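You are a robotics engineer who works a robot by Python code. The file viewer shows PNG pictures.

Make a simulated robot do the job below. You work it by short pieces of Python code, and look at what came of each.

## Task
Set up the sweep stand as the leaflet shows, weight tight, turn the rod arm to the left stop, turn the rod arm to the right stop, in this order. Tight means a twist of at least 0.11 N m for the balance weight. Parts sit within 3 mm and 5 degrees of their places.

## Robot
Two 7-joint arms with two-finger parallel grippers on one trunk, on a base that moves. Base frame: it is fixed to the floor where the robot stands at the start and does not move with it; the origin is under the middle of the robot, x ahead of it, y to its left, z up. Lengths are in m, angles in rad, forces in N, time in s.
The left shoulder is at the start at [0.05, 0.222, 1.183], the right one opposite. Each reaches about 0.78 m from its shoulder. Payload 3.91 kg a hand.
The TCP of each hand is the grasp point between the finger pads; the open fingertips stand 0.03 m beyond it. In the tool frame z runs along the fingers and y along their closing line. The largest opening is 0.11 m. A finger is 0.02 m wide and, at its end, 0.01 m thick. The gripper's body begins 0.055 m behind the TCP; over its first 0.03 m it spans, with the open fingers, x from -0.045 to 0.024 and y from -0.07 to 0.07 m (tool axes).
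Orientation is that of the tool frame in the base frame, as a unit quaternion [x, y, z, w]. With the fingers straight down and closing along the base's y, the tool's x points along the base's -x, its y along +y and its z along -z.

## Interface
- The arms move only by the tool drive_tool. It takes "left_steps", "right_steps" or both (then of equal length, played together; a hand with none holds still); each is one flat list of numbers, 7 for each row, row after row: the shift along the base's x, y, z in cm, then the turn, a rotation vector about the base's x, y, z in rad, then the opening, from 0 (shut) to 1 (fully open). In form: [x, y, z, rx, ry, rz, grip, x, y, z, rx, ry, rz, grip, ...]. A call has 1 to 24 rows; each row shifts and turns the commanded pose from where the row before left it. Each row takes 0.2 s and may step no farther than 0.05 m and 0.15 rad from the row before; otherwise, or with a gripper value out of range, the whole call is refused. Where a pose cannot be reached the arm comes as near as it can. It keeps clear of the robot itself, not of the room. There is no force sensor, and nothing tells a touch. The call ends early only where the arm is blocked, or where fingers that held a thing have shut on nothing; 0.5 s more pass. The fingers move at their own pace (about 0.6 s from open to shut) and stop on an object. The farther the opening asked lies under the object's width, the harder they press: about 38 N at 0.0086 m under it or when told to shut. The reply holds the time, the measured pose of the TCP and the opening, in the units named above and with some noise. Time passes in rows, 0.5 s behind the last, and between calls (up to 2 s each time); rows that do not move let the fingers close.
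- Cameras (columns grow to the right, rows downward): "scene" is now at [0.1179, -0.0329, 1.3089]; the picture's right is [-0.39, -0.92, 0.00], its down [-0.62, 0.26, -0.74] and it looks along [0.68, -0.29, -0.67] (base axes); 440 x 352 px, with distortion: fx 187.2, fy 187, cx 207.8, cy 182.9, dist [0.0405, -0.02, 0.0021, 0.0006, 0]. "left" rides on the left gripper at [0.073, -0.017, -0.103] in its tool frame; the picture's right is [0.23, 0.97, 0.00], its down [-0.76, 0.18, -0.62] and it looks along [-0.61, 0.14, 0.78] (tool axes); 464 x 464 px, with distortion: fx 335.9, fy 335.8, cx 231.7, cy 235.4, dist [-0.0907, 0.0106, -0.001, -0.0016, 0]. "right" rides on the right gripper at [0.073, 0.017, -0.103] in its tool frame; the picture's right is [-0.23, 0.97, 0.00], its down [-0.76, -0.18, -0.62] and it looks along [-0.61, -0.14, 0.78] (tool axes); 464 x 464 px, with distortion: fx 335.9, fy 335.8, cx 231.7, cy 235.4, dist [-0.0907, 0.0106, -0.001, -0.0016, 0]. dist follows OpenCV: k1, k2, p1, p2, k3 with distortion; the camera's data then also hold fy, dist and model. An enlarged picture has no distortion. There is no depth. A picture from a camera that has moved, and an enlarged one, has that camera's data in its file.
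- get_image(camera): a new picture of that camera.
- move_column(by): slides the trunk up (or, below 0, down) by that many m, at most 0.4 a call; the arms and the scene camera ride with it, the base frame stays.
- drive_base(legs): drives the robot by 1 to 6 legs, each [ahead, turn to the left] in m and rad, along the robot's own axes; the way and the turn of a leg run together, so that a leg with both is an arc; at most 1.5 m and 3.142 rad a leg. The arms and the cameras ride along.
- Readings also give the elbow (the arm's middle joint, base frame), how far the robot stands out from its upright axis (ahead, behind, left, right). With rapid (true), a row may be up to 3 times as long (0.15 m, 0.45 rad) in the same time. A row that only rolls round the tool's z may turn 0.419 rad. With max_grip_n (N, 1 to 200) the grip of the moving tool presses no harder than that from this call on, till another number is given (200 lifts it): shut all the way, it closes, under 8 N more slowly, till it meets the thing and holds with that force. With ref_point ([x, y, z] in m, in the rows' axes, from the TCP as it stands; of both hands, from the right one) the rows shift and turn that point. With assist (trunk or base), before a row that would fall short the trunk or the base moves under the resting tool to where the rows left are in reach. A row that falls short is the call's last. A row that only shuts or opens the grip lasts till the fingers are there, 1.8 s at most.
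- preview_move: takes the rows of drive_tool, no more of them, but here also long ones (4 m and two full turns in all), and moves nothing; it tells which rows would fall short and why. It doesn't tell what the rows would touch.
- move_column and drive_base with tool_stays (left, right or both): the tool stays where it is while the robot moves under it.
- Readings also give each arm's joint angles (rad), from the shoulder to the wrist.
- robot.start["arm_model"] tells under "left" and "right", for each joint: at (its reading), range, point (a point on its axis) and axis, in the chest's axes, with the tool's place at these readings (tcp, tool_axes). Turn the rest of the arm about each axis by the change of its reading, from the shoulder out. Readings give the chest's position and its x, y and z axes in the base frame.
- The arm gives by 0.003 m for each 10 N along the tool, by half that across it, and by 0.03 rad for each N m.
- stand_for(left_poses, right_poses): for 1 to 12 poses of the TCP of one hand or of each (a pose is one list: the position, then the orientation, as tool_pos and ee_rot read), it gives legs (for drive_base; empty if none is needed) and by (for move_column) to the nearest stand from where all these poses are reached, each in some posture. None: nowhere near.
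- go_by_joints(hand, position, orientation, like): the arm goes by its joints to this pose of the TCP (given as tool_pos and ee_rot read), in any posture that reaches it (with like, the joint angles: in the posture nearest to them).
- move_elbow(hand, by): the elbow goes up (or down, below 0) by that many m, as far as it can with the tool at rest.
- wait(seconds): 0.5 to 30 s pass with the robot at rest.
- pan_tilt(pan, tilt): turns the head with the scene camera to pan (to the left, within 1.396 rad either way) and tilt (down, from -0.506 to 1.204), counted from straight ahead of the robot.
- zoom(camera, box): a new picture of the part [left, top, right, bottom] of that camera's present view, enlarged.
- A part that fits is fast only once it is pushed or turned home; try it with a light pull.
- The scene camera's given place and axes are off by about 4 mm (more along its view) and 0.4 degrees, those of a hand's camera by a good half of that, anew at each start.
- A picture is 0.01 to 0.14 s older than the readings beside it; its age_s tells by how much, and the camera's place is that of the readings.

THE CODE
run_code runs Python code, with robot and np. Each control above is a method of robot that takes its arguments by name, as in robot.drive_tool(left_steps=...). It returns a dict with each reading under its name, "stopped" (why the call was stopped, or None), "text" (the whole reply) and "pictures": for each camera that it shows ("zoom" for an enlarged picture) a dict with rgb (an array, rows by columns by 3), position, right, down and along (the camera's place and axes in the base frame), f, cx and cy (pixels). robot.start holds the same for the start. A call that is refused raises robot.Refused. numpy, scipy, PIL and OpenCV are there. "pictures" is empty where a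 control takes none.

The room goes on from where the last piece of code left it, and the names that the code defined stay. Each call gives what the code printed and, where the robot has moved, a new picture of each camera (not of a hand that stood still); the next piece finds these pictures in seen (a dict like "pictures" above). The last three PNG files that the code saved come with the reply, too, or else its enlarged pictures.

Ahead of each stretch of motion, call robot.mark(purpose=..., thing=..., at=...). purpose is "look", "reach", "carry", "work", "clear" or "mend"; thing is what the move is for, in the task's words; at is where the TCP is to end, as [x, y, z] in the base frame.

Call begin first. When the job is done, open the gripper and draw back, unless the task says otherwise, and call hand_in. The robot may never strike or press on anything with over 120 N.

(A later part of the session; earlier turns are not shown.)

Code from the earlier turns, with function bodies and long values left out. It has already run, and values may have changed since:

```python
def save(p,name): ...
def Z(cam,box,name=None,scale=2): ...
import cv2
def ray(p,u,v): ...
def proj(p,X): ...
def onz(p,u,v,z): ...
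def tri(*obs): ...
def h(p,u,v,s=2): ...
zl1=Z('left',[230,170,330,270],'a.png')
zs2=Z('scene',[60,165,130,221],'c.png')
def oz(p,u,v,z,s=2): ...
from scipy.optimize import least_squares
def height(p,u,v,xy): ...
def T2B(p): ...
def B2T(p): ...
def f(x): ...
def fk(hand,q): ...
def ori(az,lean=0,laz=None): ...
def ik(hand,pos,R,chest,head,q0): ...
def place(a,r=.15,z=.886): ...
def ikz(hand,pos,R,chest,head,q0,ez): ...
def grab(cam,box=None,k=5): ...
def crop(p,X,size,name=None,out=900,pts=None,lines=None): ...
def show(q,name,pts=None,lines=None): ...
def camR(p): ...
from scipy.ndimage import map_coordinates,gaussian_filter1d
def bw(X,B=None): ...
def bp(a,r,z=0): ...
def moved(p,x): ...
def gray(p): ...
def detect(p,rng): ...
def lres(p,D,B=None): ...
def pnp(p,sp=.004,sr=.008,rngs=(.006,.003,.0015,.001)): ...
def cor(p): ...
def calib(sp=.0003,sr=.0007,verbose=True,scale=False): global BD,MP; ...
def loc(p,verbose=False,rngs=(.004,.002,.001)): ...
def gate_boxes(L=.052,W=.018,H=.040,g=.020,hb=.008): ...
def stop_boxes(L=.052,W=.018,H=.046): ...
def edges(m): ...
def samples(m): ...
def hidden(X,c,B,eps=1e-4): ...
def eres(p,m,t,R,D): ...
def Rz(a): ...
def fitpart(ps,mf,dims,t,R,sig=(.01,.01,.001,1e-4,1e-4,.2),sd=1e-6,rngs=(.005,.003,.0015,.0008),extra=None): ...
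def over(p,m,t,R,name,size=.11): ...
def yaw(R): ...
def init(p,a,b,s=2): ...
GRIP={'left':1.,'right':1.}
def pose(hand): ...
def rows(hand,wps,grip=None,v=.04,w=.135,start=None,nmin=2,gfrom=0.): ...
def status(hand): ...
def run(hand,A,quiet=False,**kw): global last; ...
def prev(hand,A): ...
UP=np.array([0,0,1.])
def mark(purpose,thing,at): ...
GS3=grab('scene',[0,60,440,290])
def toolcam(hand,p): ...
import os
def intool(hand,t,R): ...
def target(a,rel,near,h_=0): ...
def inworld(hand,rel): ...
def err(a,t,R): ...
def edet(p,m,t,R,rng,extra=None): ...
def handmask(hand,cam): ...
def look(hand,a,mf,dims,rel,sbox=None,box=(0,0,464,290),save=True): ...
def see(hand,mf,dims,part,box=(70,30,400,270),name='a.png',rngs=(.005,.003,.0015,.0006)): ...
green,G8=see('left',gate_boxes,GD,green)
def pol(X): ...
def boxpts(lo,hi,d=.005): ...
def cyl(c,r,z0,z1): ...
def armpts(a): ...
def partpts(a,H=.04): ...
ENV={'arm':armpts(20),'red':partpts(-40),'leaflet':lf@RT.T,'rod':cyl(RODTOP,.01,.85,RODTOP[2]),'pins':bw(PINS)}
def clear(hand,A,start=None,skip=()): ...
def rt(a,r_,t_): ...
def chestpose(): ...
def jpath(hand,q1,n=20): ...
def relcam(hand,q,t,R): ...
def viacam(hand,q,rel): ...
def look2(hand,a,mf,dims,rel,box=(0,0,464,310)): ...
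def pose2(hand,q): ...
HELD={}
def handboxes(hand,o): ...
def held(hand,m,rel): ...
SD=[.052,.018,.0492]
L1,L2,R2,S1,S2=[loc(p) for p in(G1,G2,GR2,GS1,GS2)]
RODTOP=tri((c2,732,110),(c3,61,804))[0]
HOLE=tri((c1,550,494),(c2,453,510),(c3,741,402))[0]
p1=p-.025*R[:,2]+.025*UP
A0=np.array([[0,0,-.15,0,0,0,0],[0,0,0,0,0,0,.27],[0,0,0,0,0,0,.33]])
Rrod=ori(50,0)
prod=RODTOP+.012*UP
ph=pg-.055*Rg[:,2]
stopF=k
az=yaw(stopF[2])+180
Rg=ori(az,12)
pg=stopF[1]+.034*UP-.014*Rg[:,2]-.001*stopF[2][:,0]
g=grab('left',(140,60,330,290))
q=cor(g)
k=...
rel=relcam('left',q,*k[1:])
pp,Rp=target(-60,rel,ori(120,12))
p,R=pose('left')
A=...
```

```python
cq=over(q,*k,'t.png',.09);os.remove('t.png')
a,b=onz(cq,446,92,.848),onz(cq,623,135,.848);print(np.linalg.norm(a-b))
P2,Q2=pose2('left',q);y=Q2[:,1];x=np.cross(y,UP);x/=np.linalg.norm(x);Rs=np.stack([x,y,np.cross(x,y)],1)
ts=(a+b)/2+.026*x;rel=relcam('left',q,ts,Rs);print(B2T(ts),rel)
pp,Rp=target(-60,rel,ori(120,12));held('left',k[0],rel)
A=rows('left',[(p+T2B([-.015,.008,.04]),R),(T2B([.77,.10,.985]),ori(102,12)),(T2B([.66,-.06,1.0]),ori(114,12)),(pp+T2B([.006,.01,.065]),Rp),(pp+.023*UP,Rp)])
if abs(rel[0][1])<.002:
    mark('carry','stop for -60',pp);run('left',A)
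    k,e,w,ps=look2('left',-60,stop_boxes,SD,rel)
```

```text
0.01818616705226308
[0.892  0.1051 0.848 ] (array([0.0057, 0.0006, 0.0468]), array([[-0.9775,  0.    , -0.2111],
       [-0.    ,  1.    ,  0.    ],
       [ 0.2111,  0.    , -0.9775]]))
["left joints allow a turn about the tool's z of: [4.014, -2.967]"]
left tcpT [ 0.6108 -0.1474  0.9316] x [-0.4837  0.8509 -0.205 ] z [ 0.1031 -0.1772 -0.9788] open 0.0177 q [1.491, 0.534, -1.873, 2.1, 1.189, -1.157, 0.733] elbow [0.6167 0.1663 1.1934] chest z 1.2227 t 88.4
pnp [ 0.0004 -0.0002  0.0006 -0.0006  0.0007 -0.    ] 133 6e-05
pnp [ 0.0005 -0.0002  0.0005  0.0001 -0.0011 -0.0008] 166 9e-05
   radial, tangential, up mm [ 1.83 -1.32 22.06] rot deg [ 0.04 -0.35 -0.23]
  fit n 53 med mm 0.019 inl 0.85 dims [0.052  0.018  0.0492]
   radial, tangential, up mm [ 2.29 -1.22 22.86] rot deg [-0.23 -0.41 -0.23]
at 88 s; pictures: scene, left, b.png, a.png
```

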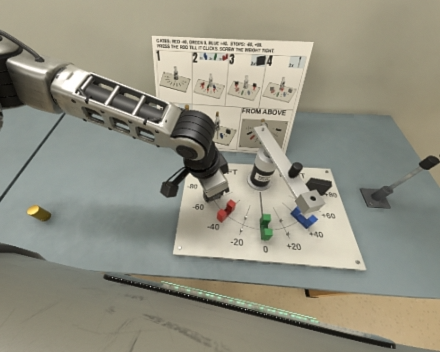

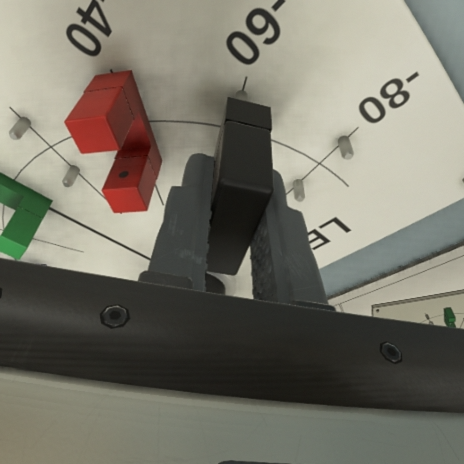

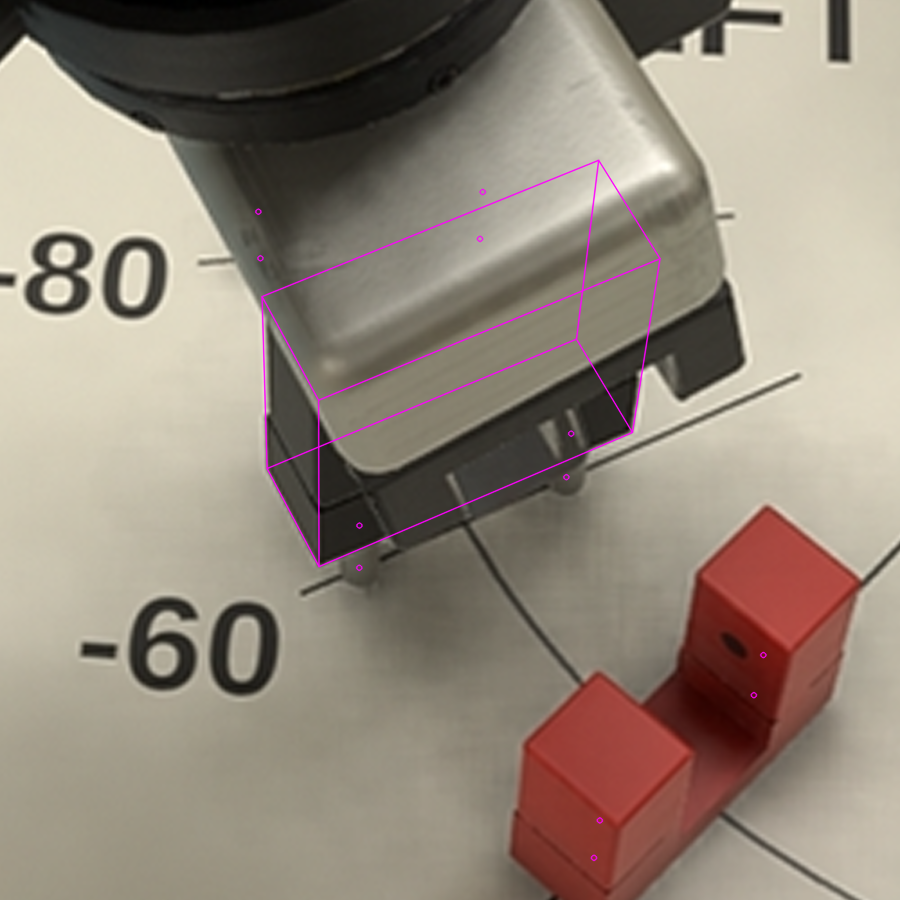

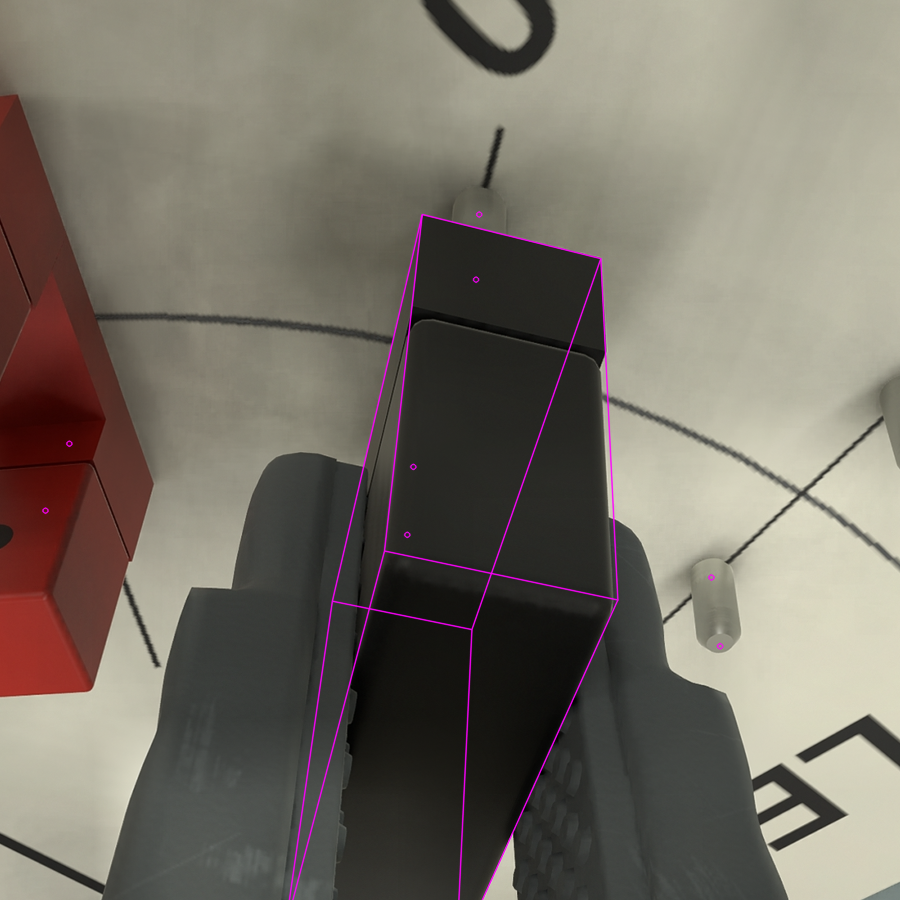

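```python
rel=relcam('left',ps[0],*k[1:])
mark('carry','stop for -60',pp)
run('left',[[-e[0]*100,-e[1]*100,-.3,0,0,0,0],[0,0,-.4,0,0,0,0],[0,0,-.35,0,0,0,0],[0,0,-.35,0,0,0,0]])
k,e,w,ps=look2('left',-60,stop_boxes,SD,rel)
```

```text
["left joints allow a turn about the tool's z of: [4.014, -2.967]"]
left tcpT [ 0.6122 -0.1505  0.9186] x [-0.484   0.8511 -0.2035] z [ 0.1013 -0.1765 -0.9791] open 0.0177 q [1.463, 0.517, -1.885, 2.073, 1.159, -1.145, 0.737] elbow [0.6202 0.159  1.1849] chest z 1.2227 t 89.5
pnp [-0.0005 -0.0002  0.0004 -0.001   0.0005 -0.001 ] 115 6e-05
pnp [ 0.0003 -0.0001  0.0005  0.0002 -0.0005 -0.0008] 151 8e-05
   radial, tangential, up mm [-0.32  0.11 10.82] rot deg [-0.32 -0.45 -0.22]
  fit n 54 med mm 0.031 inl 0.85 dims [0.052  0.018  0.0492]
   radial, tangential, up mm [-0.36  0.02 10.74] rot deg [-0.41 -0.49 -0.14]
at 90 s; pictures: scene, left, b.png, a.png
```

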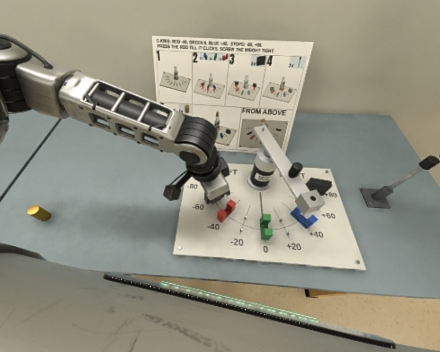

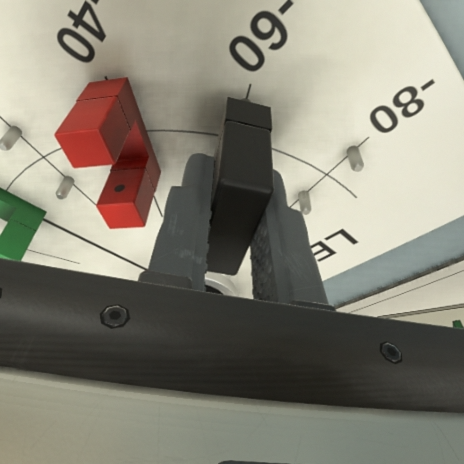

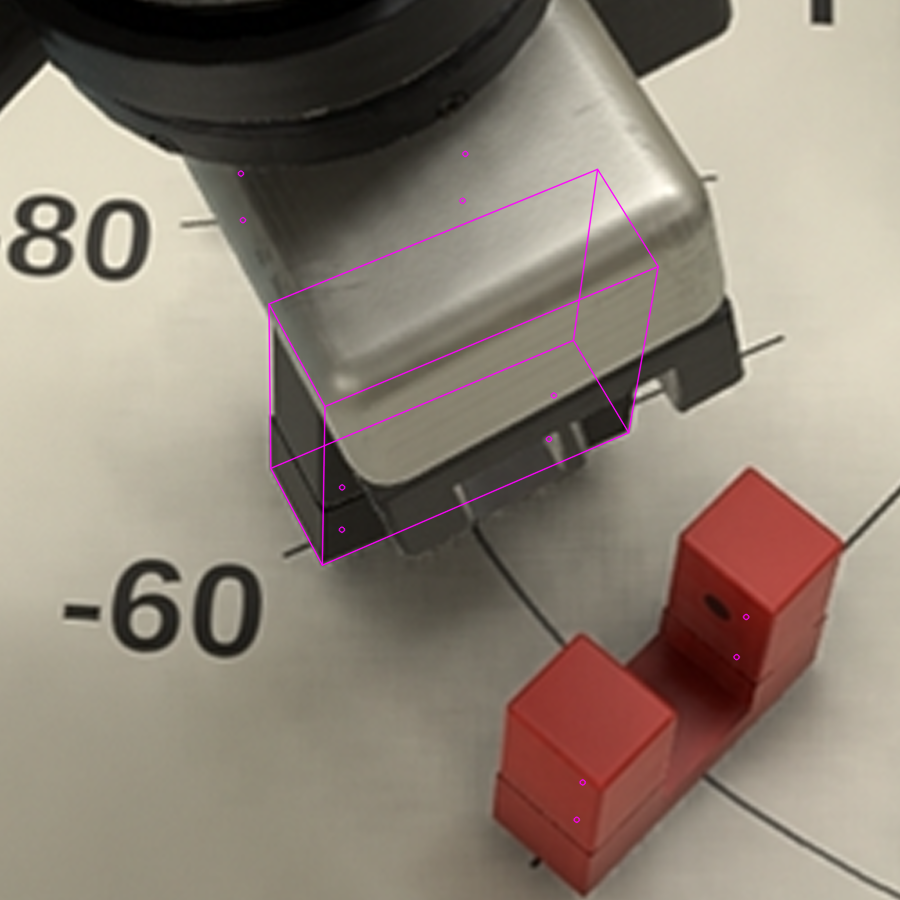

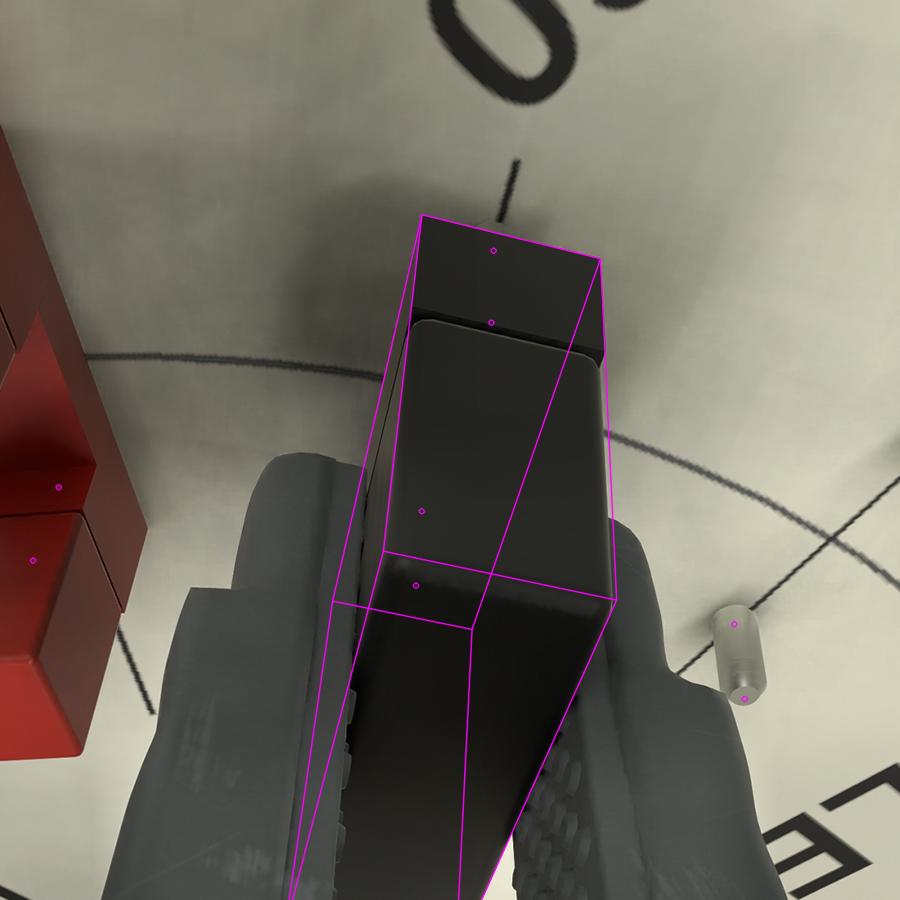

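```python
h0=e[2]
mark('work','stop for -60',pp)
p,R=pose('left');ww=-w*.7
run('left',[[-e[0]*70,-e[1]*70,-.35,*ww,0],[0,0,-.45,0,0,0,0],[0,0,-.35,0,0,0,0],[0,0,-.25,0,0,0,0]],ref_point=[float(x) for x in R@rel[0]])
k,e,w,ps=look2('left',-60,stop_boxes,SD,rel);give=e[2]-(h0-.014);print('give',give)
```

```text
["left joints allow a turn about the tool's z of: [4.014, -3.316]"]
left tcpT [ 0.6113 -0.1508  0.907 ] x [-0.4842  0.8488 -0.2121] z [ 0.1074 -0.1829 -0.9772] open 0.0177 q [1.435, 0.518, -1.897, 2.059, 1.124, -1.124, 0.737] elbow [0.62   0.161  1.1797] chest z 1.2229 t 90.5
pnp [-0.0012 -0.0008 -0.0017  0.0007  0.0013 -0.0024] 92 5e-05
pnp [ 0.0004 -0.0002  0.001  -0.     -0.0005 -0.0008] 152 8e-05
   radial, tangential, up mm [-0.35  0.14 -0.69] rot deg [-0.16 -0.05 -0.2 ]
  fit n 50 med mm 0.028 inl 0.84 dims [0.052  0.018  0.0492]
   radial, tangential, up mm [-0.37  0.07 -0.69] rot deg [-0.23 -0.16 -0.16]
give 0.0025760145582089822
at 91 s; pictures: scene, left, b.png, a.png
```

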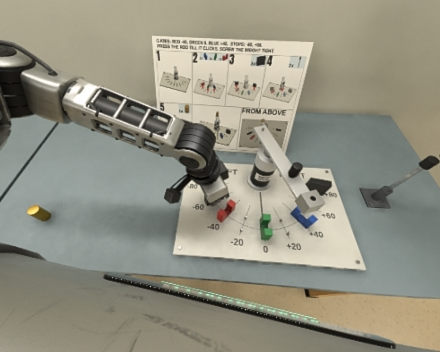

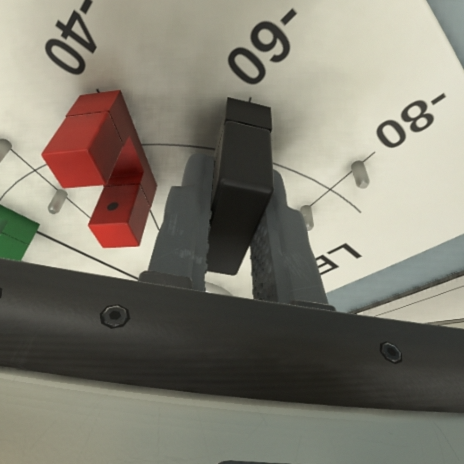

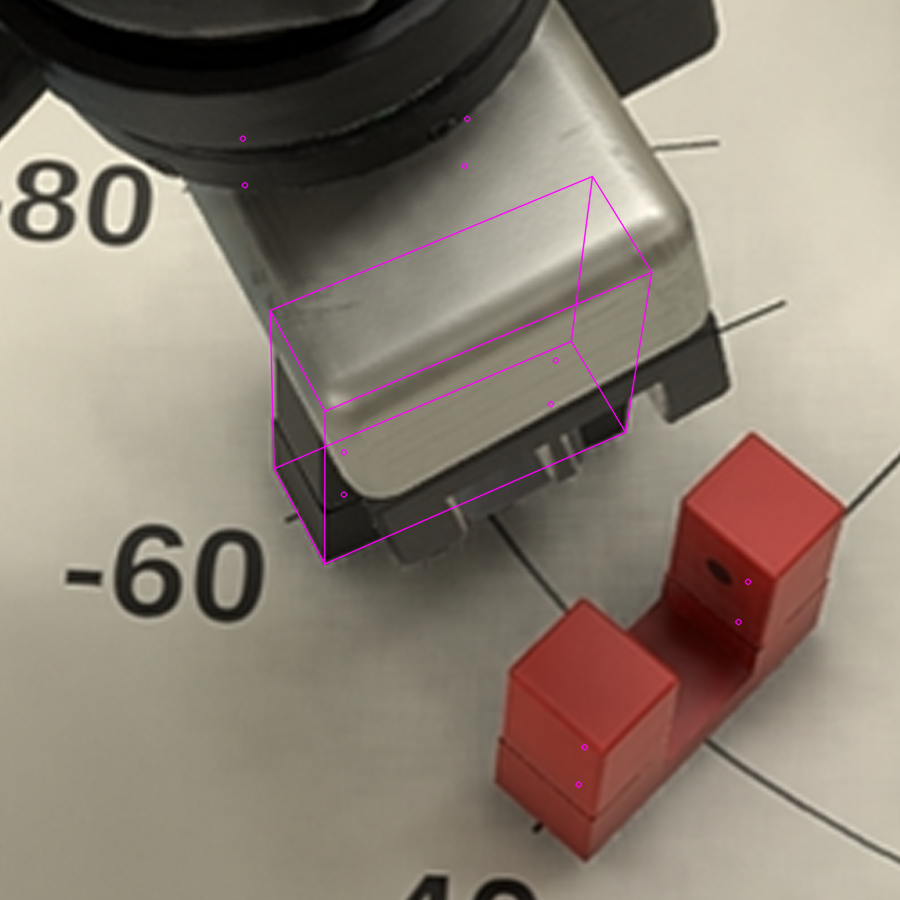

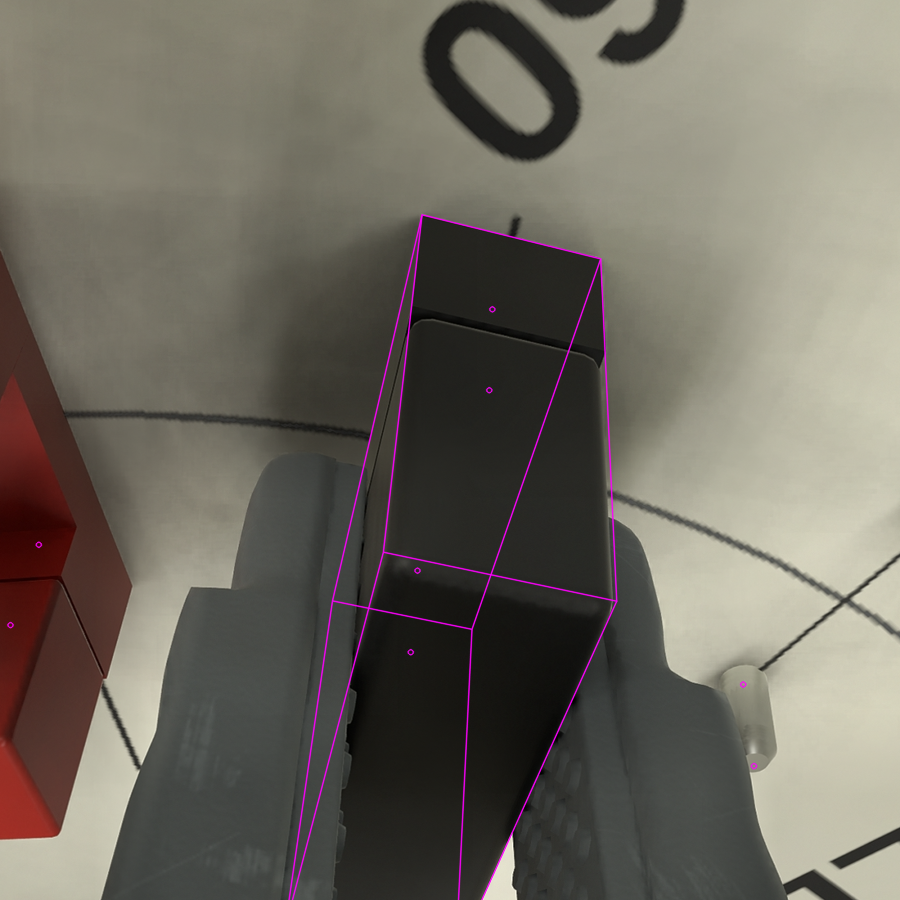

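```python
mark('work','stop for -60',pp)
run('left',[[0,0,.28,0,0,0,0],[0,0,.2,0,0,0,0]])
k,e,w,ps=look2('left',-60,stop_boxes,SD,rel)
```

```text
["left joints allow a turn about the tool's z of: [4.014, -3.142]"]
left tcpT [ 0.6121 -0.1502  0.9092] x [-0.4848  0.8486 -0.2116] z [ 0.1023 -0.1852 -0.9774] open 0.0177 q [1.438, 0.52, -1.894, 2.065, 1.129, -1.127, 0.735] elbow [0.62   0.161  1.1797] chest z 1.2226 t 91.2
pnp [-0.0006 -0.0009  0.0001  0.0004  0.0012 -0.0018] 93 5e-05
pnp [ 0.0004 -0.0001  0.0009  0.     -0.0004 -0.0008] 152 9e-05
   radial, tangential, up mm [-0.25  0.24  0.63] rot deg [-0.13 -0.08 -0.2 ]
  fit n 50 med mm 0.024 inl 0.84 dims [0.052  0.018  0.0492]
   radial, tangential, up mm [-0.26  0.19  0.56] rot deg [-0.15 -0.14 -0.18]
at 91 s; pictures: scene, b.png, a.png
```

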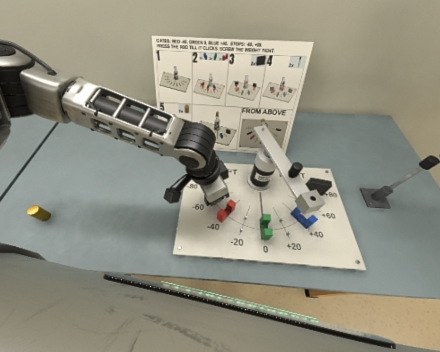

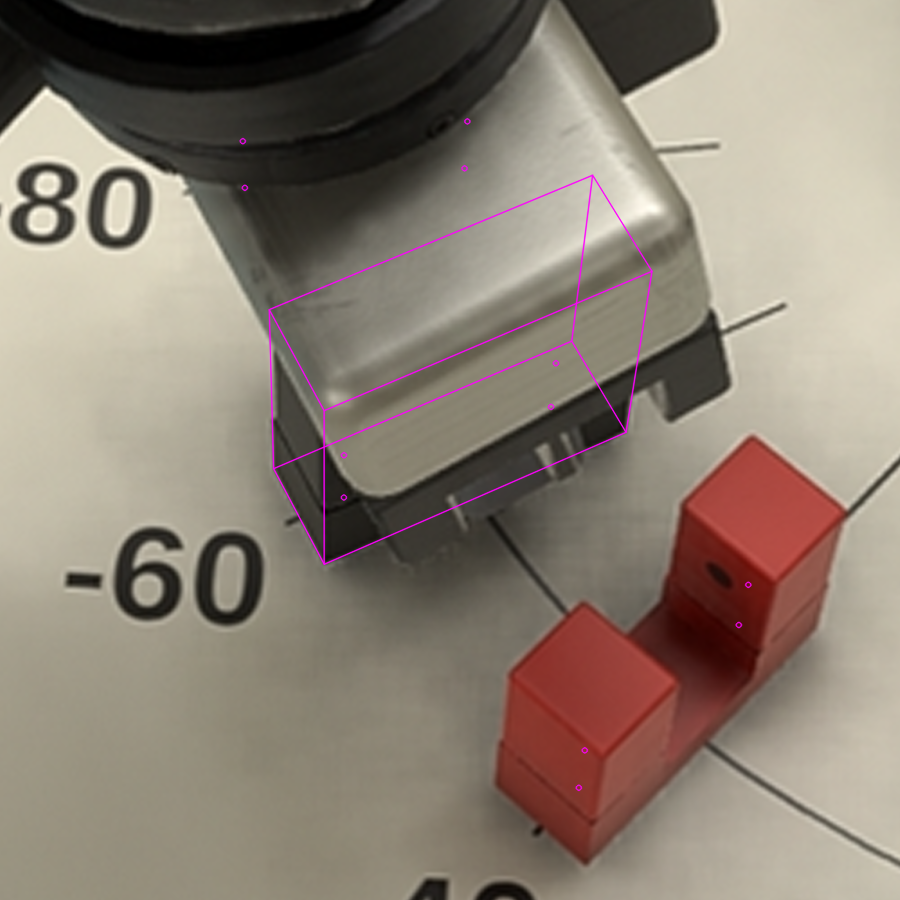

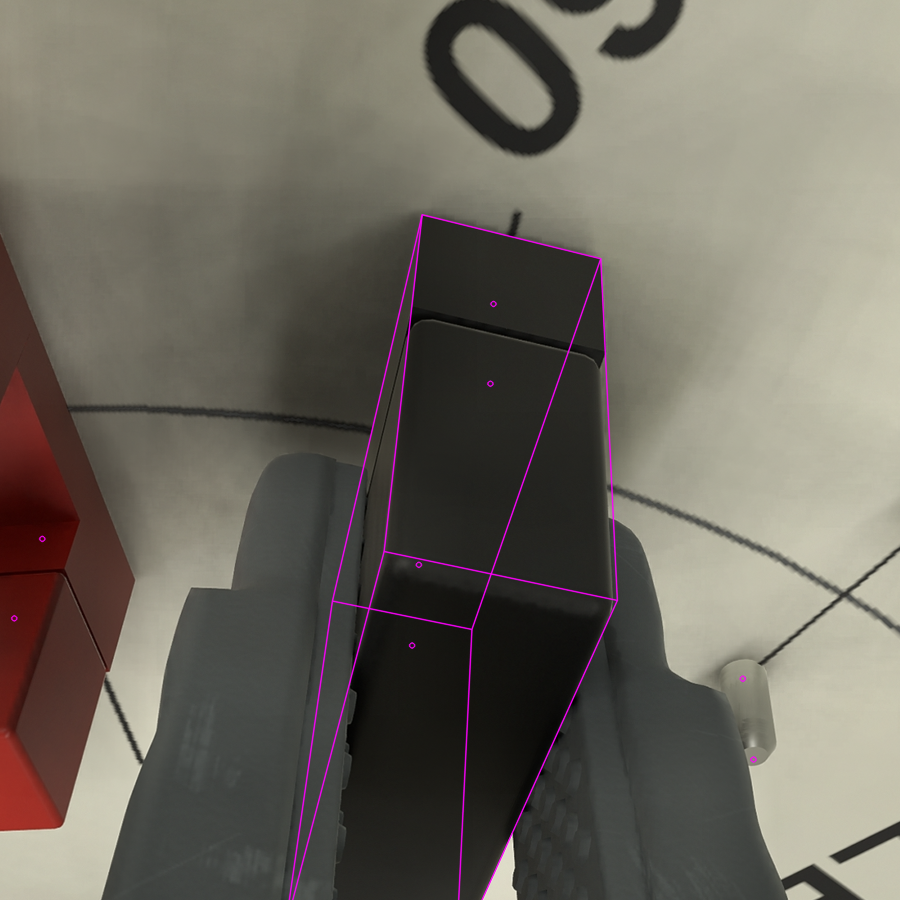

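```python
mark('work','stop for -60',pp)
run('left',[[0,0,.5,0,0,0,0],[0,0,.6,0,0,0,0],[0,0,.4,0,0,0,0],[0,0,0,0,0,0,0],[0,0,-.3,0,0,0,0],[0,0,-.4,0,0,0,0],[0,0,-.4,0,0,0,0]])
k,e,w,ps=look2('left',-60,stop_boxes,SD,rel);h0=e[2]
if h0<.008:
    run('left',[[0,0,-.5,0,0,0,0],[0,0,-.35,0,0,0,0],[0,0,-.25,0,0,0,0]])
    k,e,w,ps=look2('left',-60,stop_boxes,SD,rel);give=e[2]-(h0-.011);print('give',give)
    u=(give+.001)*100;run('left',[[0,0,u*.6,0,0,0,0],[0,0,u*.4,0,0,0,0]])
    k,e,w,ps=look2('left',-60,stop_boxes,SD,rel)
```

```text
["left joints allow a turn about the tool's z of: [4.014, -3.142]"]
left tcpT [ 0.6123 -0.1501  0.9131] x [-0.4848  0.8493 -0.2091] z [ 0.1037 -0.1816 -0.9779] open 0.0177 q [1.44, 0.52, -1.885, 2.068, 1.136, -1.14, 0.737] elbow [0.6179 0.1574 1.1823] chest z 1.2227 t 92.9
pnp [-0.0008  0.0006 -0.0009  0.0004  0.0023 -0.0023] 113 5e-05
pnp [ 0.0004 -0.0001  0.0008  0.0001 -0.0004 -0.0006] 151 9e-05
   radial, tangential, up mm [-0.29  0.24  4.89] rot deg [-0.18 -0.15 -0.18]
  fit n 51 med mm 0.033 inl 0.86 dims [0.052  0.018  0.0492]
   radial, tangential, up mm [-0.36  0.15  4.76] rot deg [-0.26 -0.15 -0.14]
["left joints allow a turn about the tool's z of: [4.014, -3.316]"]
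left tcpT [ 0.6115 -0.1502  0.9081] x [-0.4858  0.848  -0.212 ] z [ 0.1051 -0.1841 -0.9773] open 0.0177 q [1.428, 0.52, -1.89, 2.061, 1.121, -1.131, 0.735] elbow [0.6166 0.1568 1.1772] chest z 1.2229 t 93.7
pnp [-0.001  -0.0002 -0.0004 -0.0001  0.0012 -0.0023] 92 5e-05
pnp [ 0.0003 -0.0001  0.0007  0.     -0.0004 -0.0007] 152 8e-05
   radial, tangential, up mm [ 0.    0.35 -0.7 ] rot deg [-0.22 -0.05 -0.18]
  fit n 52 med mm 0.031 inl 0.85 dims [0.052  0.018  0.0492]
   radial, tangential, up mm [-0.04  0.27 -0.75] rot deg [-0.3  -0.17 -0.13]
give 0.005492330719317973
["left joints allow a turn about the tool's z of: [4.014, -3.142]"]
left tcpT [ 0.6119 -0.1498  0.9086] x [-0.4848  0.849  -0.2103] z [ 0.103  -0.1834 -0.9776] open 0.0177 q [1.449, 0.518, -1.906, 2.065, 1.131, -1.119, 0.742] elbow [0.6151 0.1584 1.1835] chest z 1.2214 t 94.4
pnp [-0.0016 -0.0011  0.0001 -0.0013  0.0005 -0.002 ] 92 5e-05
pnp [ 0.0003 -0.      0.0008  0.0001 -0.0005 -0.0008] 151 9e-05
   radial, tangential, up mm [ 0.01  0.34 -0.42] rot deg [-0.12 -0.07 -0.23]
  fit n 48 med mm 0.03 inl 0.85 dims [0.052  0.018  0.0492]
   radial, tangential, up mm [-0.09  0.24 -0.64] rot deg [-0.17 -0.12 -0.14]
at 94 s; pictures: scene, b.png, a.png
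```

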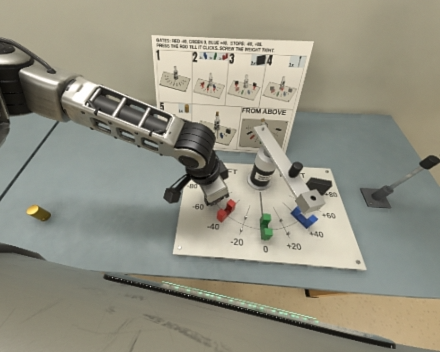

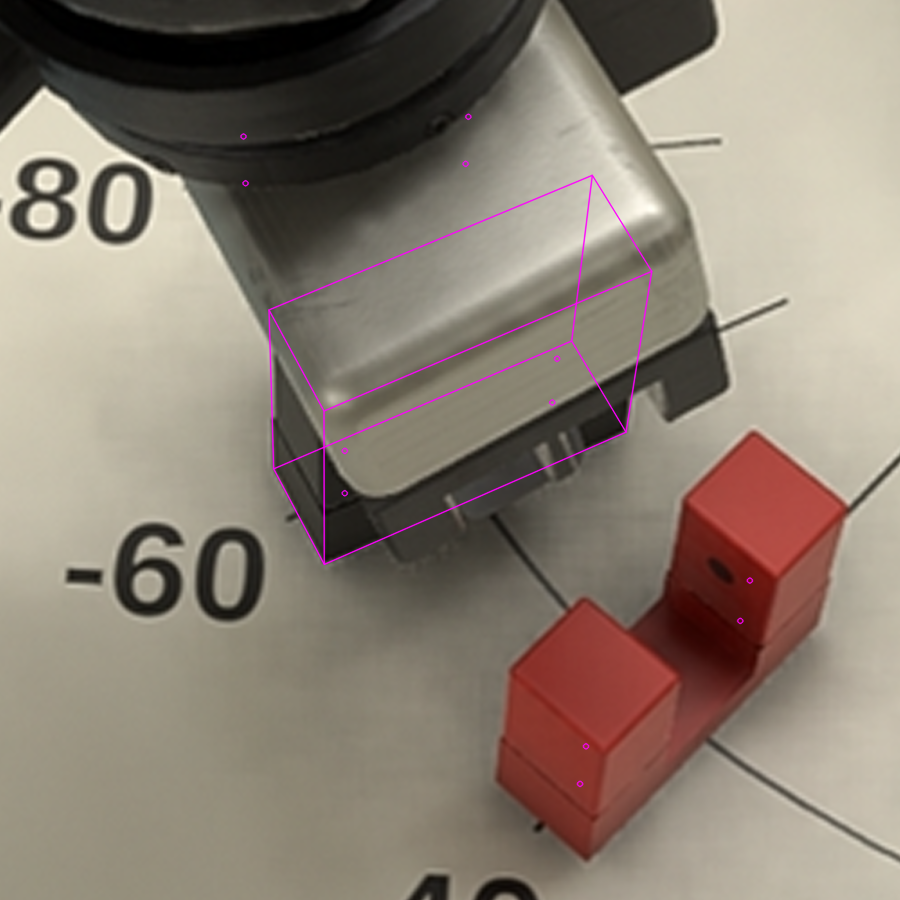

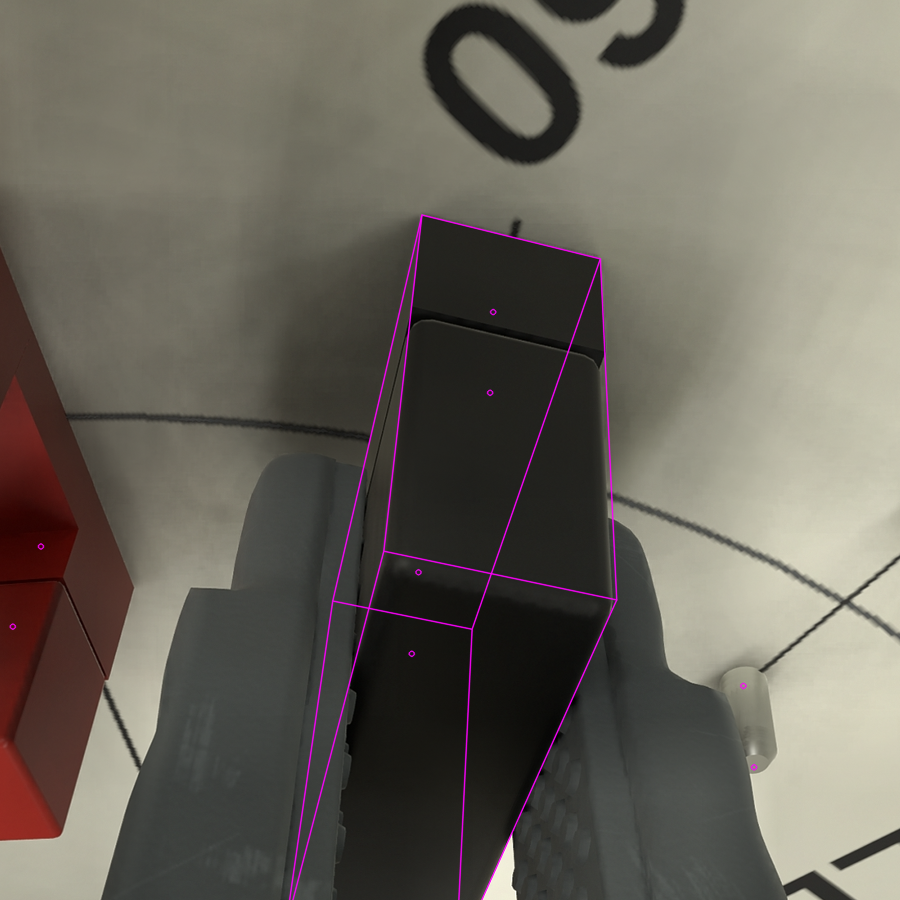

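```python
HELD['left']=None;ENV['stopL']=partpts(-60,.05)
WT,e_=tri(h(cor(zl1),380,386),h(cor(zs2),540,400));print(B2T(WT),e_)
q8=cor(G8);S3=loc(GS3)
cw1=crop(q8,WT-.02*UP,420,'a.png',pts=[WT]);cw2=crop(S3,WT-.02*UP,160,'b.png',pts=[WT]);cs=crop(L2,bw(bp(199.85,.06,.145))[0],200,'c.png',pts=bw([bp(199.85,.06,z) for z in(.14,.142,.15,.152)]))
Rw=ori(180,0);pw=WT+.004*UP;ph=pw+.05*UP
p,R=pose('left');p1=p-.015*R[:,2]+.04*UP
A0=np.array([[0,0,-.13,0,0,0,0],[0,0,0,0,0,0,.25],[0,0,0,0,0,0,.29]]);GRIP['left']=.29
A=rows('left',[(p1,R),(T2B([.59,-.03,1.0]),ori(135,8)),(T2B([.55,.2,.99]),ori(170,0)),(ph,Rw)],grip=.5,gfrom=.3);GRIP['left']=0
STUD=bw(bp(199.85,.06,.142))[0]
clear('left',np.r_[A0,A]);prev('left',np.r_[A,rows('left',[(pw,Rw),(pw+.05*UP,Rw),(T2B([.65,0,1.08]),ori(230)),(STUD+.08*UP,ori(275)),(STUD+.05*UP,ori(275))],start=(ph,Rw))])
```

```text
[0.542  0.2963 0.8905] [0.0009076771923796362, 0.0009076771923797404]
{'red': (0.0096, 'f2', 3), 'pins': (0.0102, 'f2', 0), 'stopL': (0.0, 'f2', 0)}
every row is in reach
at 94 s; pictures: scene, a.png, b.png, c.png
```

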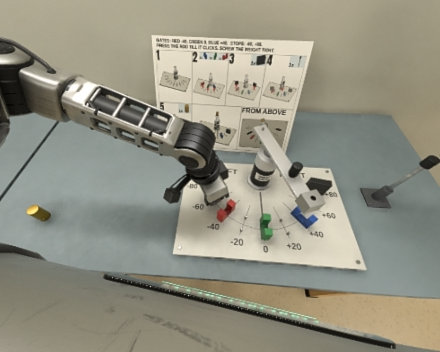

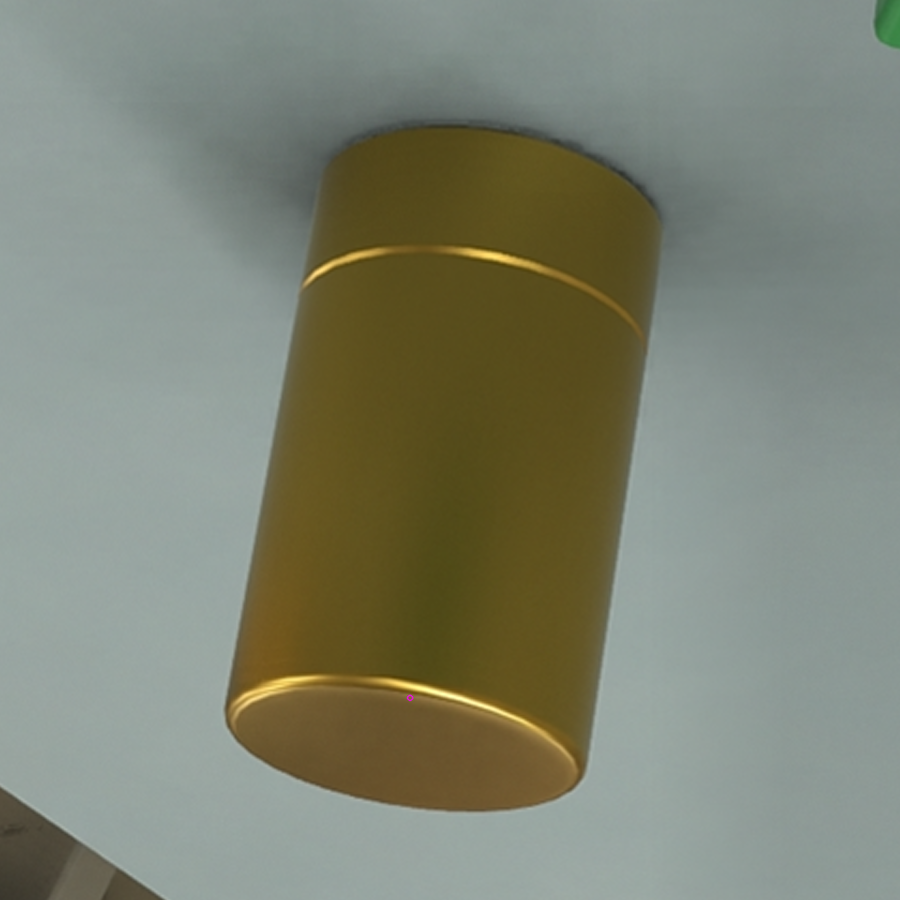

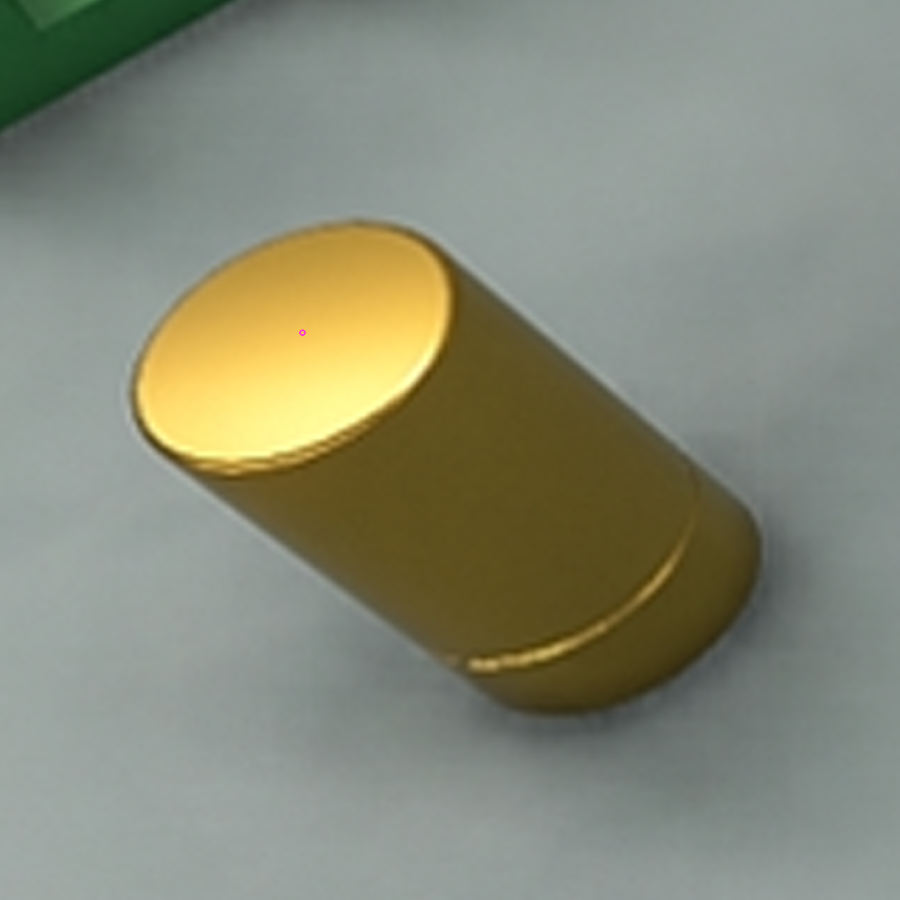

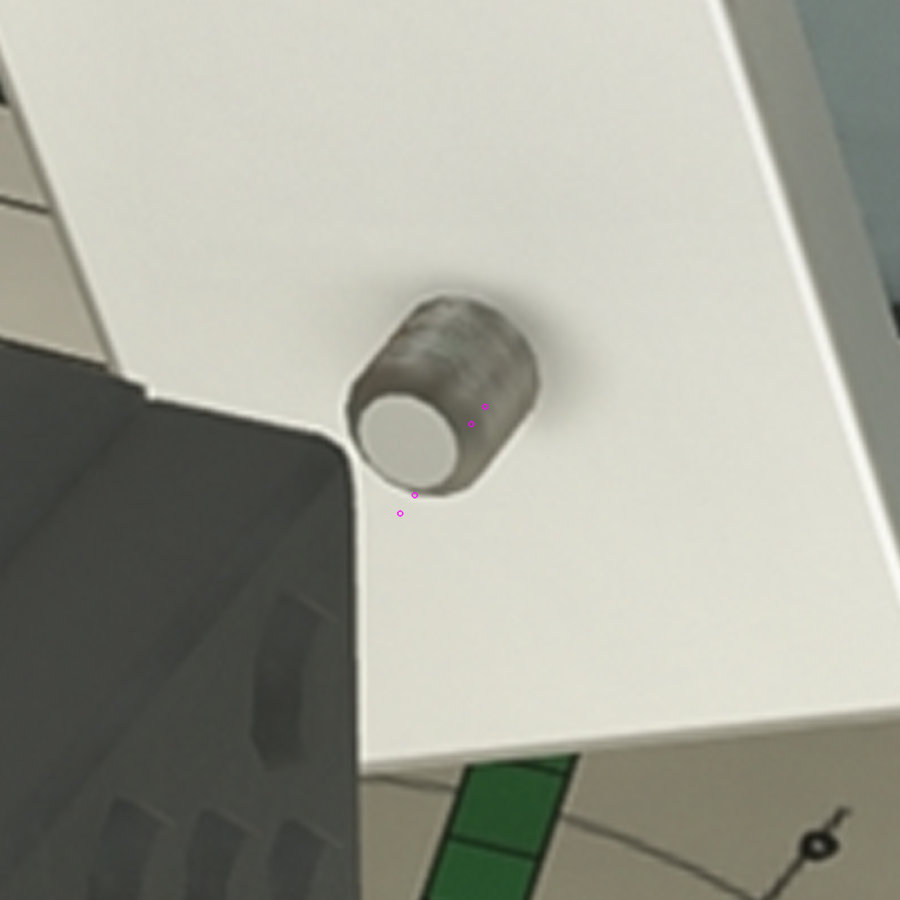

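```python
WT,e_=tri(h(cor(zl1),380,386),(cw1,404,745),(cw2,292,343));print(B2T(WT),e_)
pw=WT+.004*UP;ph=pw+.048*UP;GRIP['left']=.29
A=rows('left',[(p1,R),(T2B([.59,-.03,1.0]),ori(135,8)),(T2B([.55,.2,.99]),ori(170,0)),(ph,Rw)],grip=.5,gfrom=.3);GRIP['left']=0
mark('clear','stop for -60',p1);run('left',A0,quiet=True)
mark('reach','balance weight',pw);run('left',A)
G12=grab('left',(150,60,320,250))
GR9=grab('right',(150,10,310,200));q9=cor(GR9)
# round parts: circles and side lines of a stack of cylinders, fitted by their edges
def cylpts(c,ax,segs,cam):
    """segs: (radius,z0,z1,lowrim,toprim); gives outline points and tangents"""
    ax=ax/np.linalg.norm(ax);v=cam-c;hz=v@ax;v=v-hz*ax;D=np.linalg.norm(v);e1=v/D;e2=np.cross(ax,e1);X=[];T=[]
    for r_,z0,z1,lo,hi in segs:
        a0=np.arccos(min(.999,r_/D))
        for s in(-1,1):
            for z in z0+(z1-z0)*np.linspace(.08,.92,14): X.append(c+z*ax+r_*(np.cos(a0)*e1+s*np.sin(a0)*e2));T.append(ax)
        for z,AA in((z0,np.linspace(-.85,.85,18)*a0 if lo else []),(z1,np.pi+np.linspace(-1.35,1.35,18) if hi else [])):
            for a in AA: X.append(c+z*ax+r_*(np.cos(a)*e1+np.sin(a)*e2));T.append(-np.sin(a)*e1+np.cos(a)*e2)
    return np.array(X),np.array(T)
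def search(p,W,T,rng,hid=None,thr=2.):
    a=proj(p,W);b=proj(p,W+.0005*T);n=(b-a)[:,::-1]*[1,-1];n/=np.linalg.norm(n,axis=1)[:,None];out=[];im=p['rgb']
    for i in range(len(W)):
        if hid is not None and hid[i]: continue
        sc=((W[i]-p['position'])@p['along'])/p['f'];px=max(2.5,rng/sc);s=np.arange(-px-4,px+4.01,.25)
        uv=a[i]+s[:,None,None]*n[i]+np.arange(-2,3)[None,:,None]*np.array([n[i,1],-n[i,0]])
        if uv.min()<1 or uv[...,0].max()>im.shape[1]-2 or uv[...,1].max()>im.shape[0]-2: continue
        I=cv2.remap(im,uv[...,0].astype(np.float32),uv[...,1].astype(np.float32),cv2.INTER_LINEAR).astype(float).mean(1)
        g=np.linalg.norm(gaussian_filter1d(I,4,axis=0,order=1),axis=1)*4;j=16+np.argmax(g[16:-16])
        if j in(16,len(s)-17) or g[j]<thr: continue
        out.append((i,*(a[i]+s[j]*n[i]),*n[i],min(1,g[j]/12)*sc))
    return np.array(out).reshape(-1,6)
def fitgen(ps,model,x0,sig,rngs=(.003,.0015,.0007),mask=None,names=None,size=.07):
    x0=np.array(x0,float);sig=np.array(sig,float);x=x0.copy()
    def res(x,Ds): return np.concatenate([((proj(p,model(x,p)[0][D[:,0].astype(int)])-D[:,1:3])*D[:,3:5]).sum(1)*D[:,5] for p,D in zip(ps,Ds) if len(D)])
    for rng in rngs:
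        Ds=[]
        for p in ps:
            W,T=model(x,p);Ds.append(search(p,W,T,rng,mask(p,W) if mask else None))
        x=least_squares(lambda x:np.r_[res(x,Ds)/(rng/6),np.repeat((x-x0)/sig/4,16)],x,loss='soft_l1' if rng>.002 else 'cauchy',x_scale=np.minimum(sig,.01)).x
    e=res(x,Ds);print('  fit n',[len(D) for D in Ds],'med mm',round(np.median(abs(e))*1000,3),'inl',(abs(e)<.0003).mean().round(2))
    for p,n in zip(ps,names or []):
        W=model(x,p)[0];c=(W.min(0)+W.max(0))/2;crop(p,c,size*p['f']/((c-p['position'])@p['along']),n,pts=W if mask is None else W[~mask(p,W)])
    return x
def rodmodel(x,p): return cylpts(x[:3],np.array([x[3],x[4],1]),[(x[5],-x[6],-.0003,1,1),(x[7],-.118,-.045,0,0)],p['position'])
xr=fitgen([S1,R2],rodmodel,[*RODTOP,0,0,.008,.022,.004],[.003]*3+[.02]*2+[.001,.002,.001]);print(B2T(xr[:3]),xr[3:])
xr2=fitgen([q9],rodmodel,xr,[.003,.003,.002,.01,.01,.0001,.001,.0003],names=['a.png'],size=.09);print(B2T(xr2[:3]),xr2[3:]);print(relcam('right',q9,xr2[:3],np.eye(3))[0])
```

```text
[0.5404 0.2948 0.8931] [0.0010348109833332234, 0.0008899822846213879, 0.000980964595963753]
["left joints allow a turn about the tool's z of: [4.014, -3.142]"]
["left joints allow a turn about the tool's z of: [3.316, -2.793]"]
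left tcpT [0.5413 0.2937 0.9457] x [-1.     -0.0053 -0.0026] z [ 0.0026 -0.0036 -1.    ] open 0.055 q [1.656, 2.014, -1.948, 2.129, 1.381, -1.337, 0.281] elbow [0.2674 0.3538 1.2038] chest z 1.2216 t 98.9
  fit n [92, 92] med mm 0.022 inl 0.97
[ 0.6579 -0.6025  1.021 ] [-0.0057  0.0135  0.0109  0.0218  0.005 ]
  fit n [92] med mm 0.015 inl 0.99
[ 0.6568 -0.6028  1.0216] [-0.0024  0.002   0.011   0.0214  0.005 ]
[ 0.0013 -0.0024  0.0553]
at 99 s; pictures: scene, left, a.png
```

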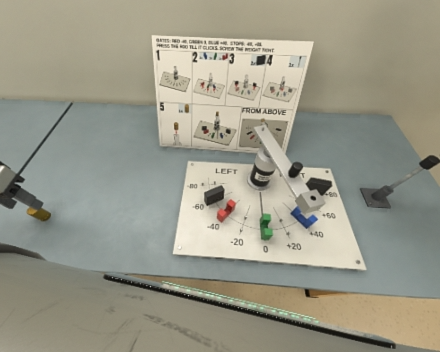

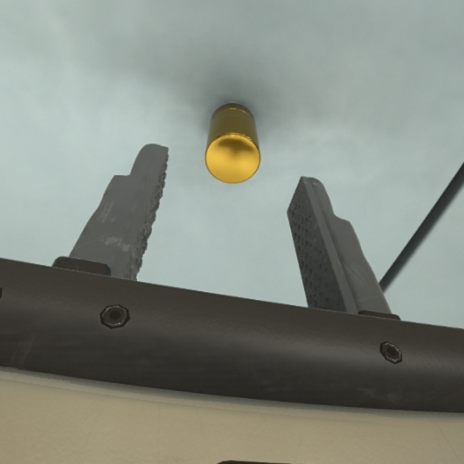

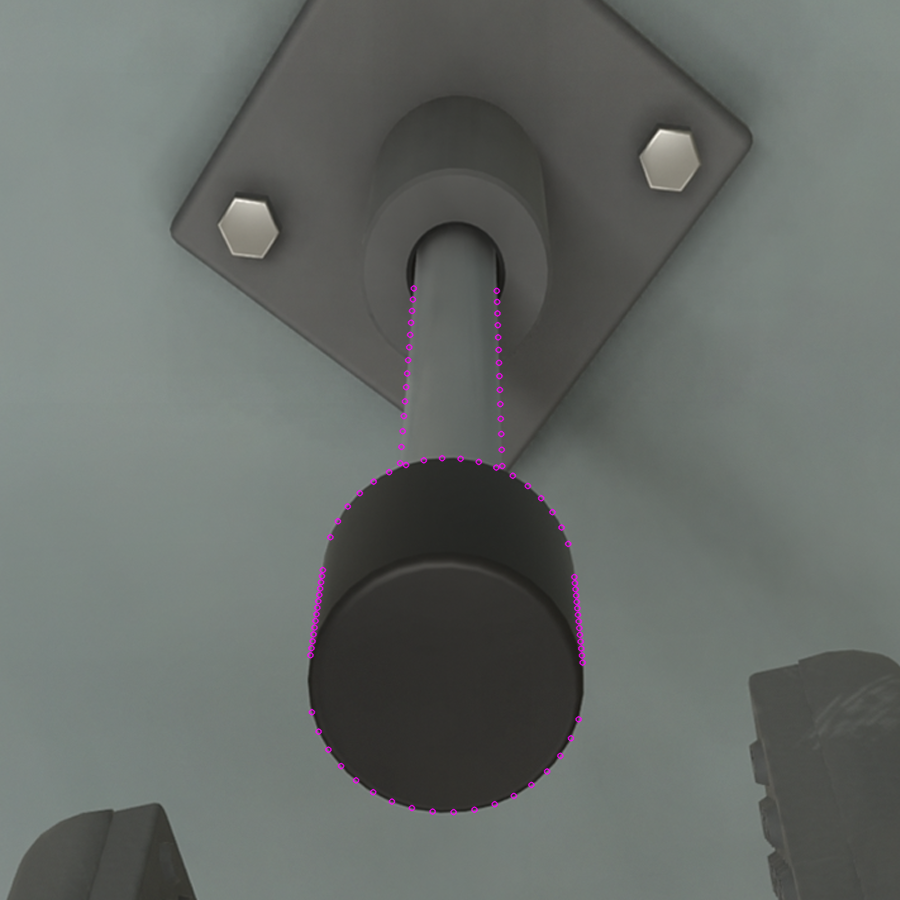

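```python
GS9=grab('scene',[170,105,380,275]);S9=loc(GS9,True)
t=relcam('right',q9,xr2[:3],np.eye(3))[0];p,R=pose('right');pg=p+R@(t-[0,-.0003,.012])
mark('reach','rod',pg)
A=rows('right',[(pg+.025*UP,Rrod),(pg,Rrod)],v=.02,grip=.32,gfrom=.4)
run('right',np.r_[A,[[0,0,0,0,0,0,.25],[0,0,0,0,0,0,0]]])
g=grab('right',(150,10,310,250));q=cor(g)
hm=lambda hand:(lambda p,W:handmask(hand,p)(W))
xr3=fitgen([q],rodmodel,xr2,[.003,.003,.002,.01,.01,.0001,.001,.0003],names=['a.png'],size=.09,mask=hm('right'));print(B2T(xr3[:3]),xr3[3:]);t,M=relcam('right',q,xr3[:3],np.eye(3));print(t,M@[xr3[3],xr3[4],1])
```

```text
pnp [ 0.0009 -0.0001  0.0004  0.     -0.0014 -0.0006] 193 8e-05
["right joints allow a turn about the tool's z of: [3.491, -2.269]"]
right tcpT [ 0.6577 -0.6018  1.0316] x [ 0.6392  0.7691 -0.003 ] z [ 0.0006 -0.0044 -1.    ] open 0.0201 q [1.562, 1.183, -1.557, 1.588, -1.578, 1.58, -0.602] elbow [ 0.3743 -0.6615  1.2174] chest z 1.2216 t 101.0
  fit n [86] med mm 0.019 inl 0.93
[ 0.6573 -0.6025  1.0212] [-0.0016 -0.0008  0.0109  0.0218  0.005 ]
[-0.0019 -0.0001  0.0112] [-0.0038  0.0029 -1.    ]
at 101 s; pictures: scene, right, a.png
```

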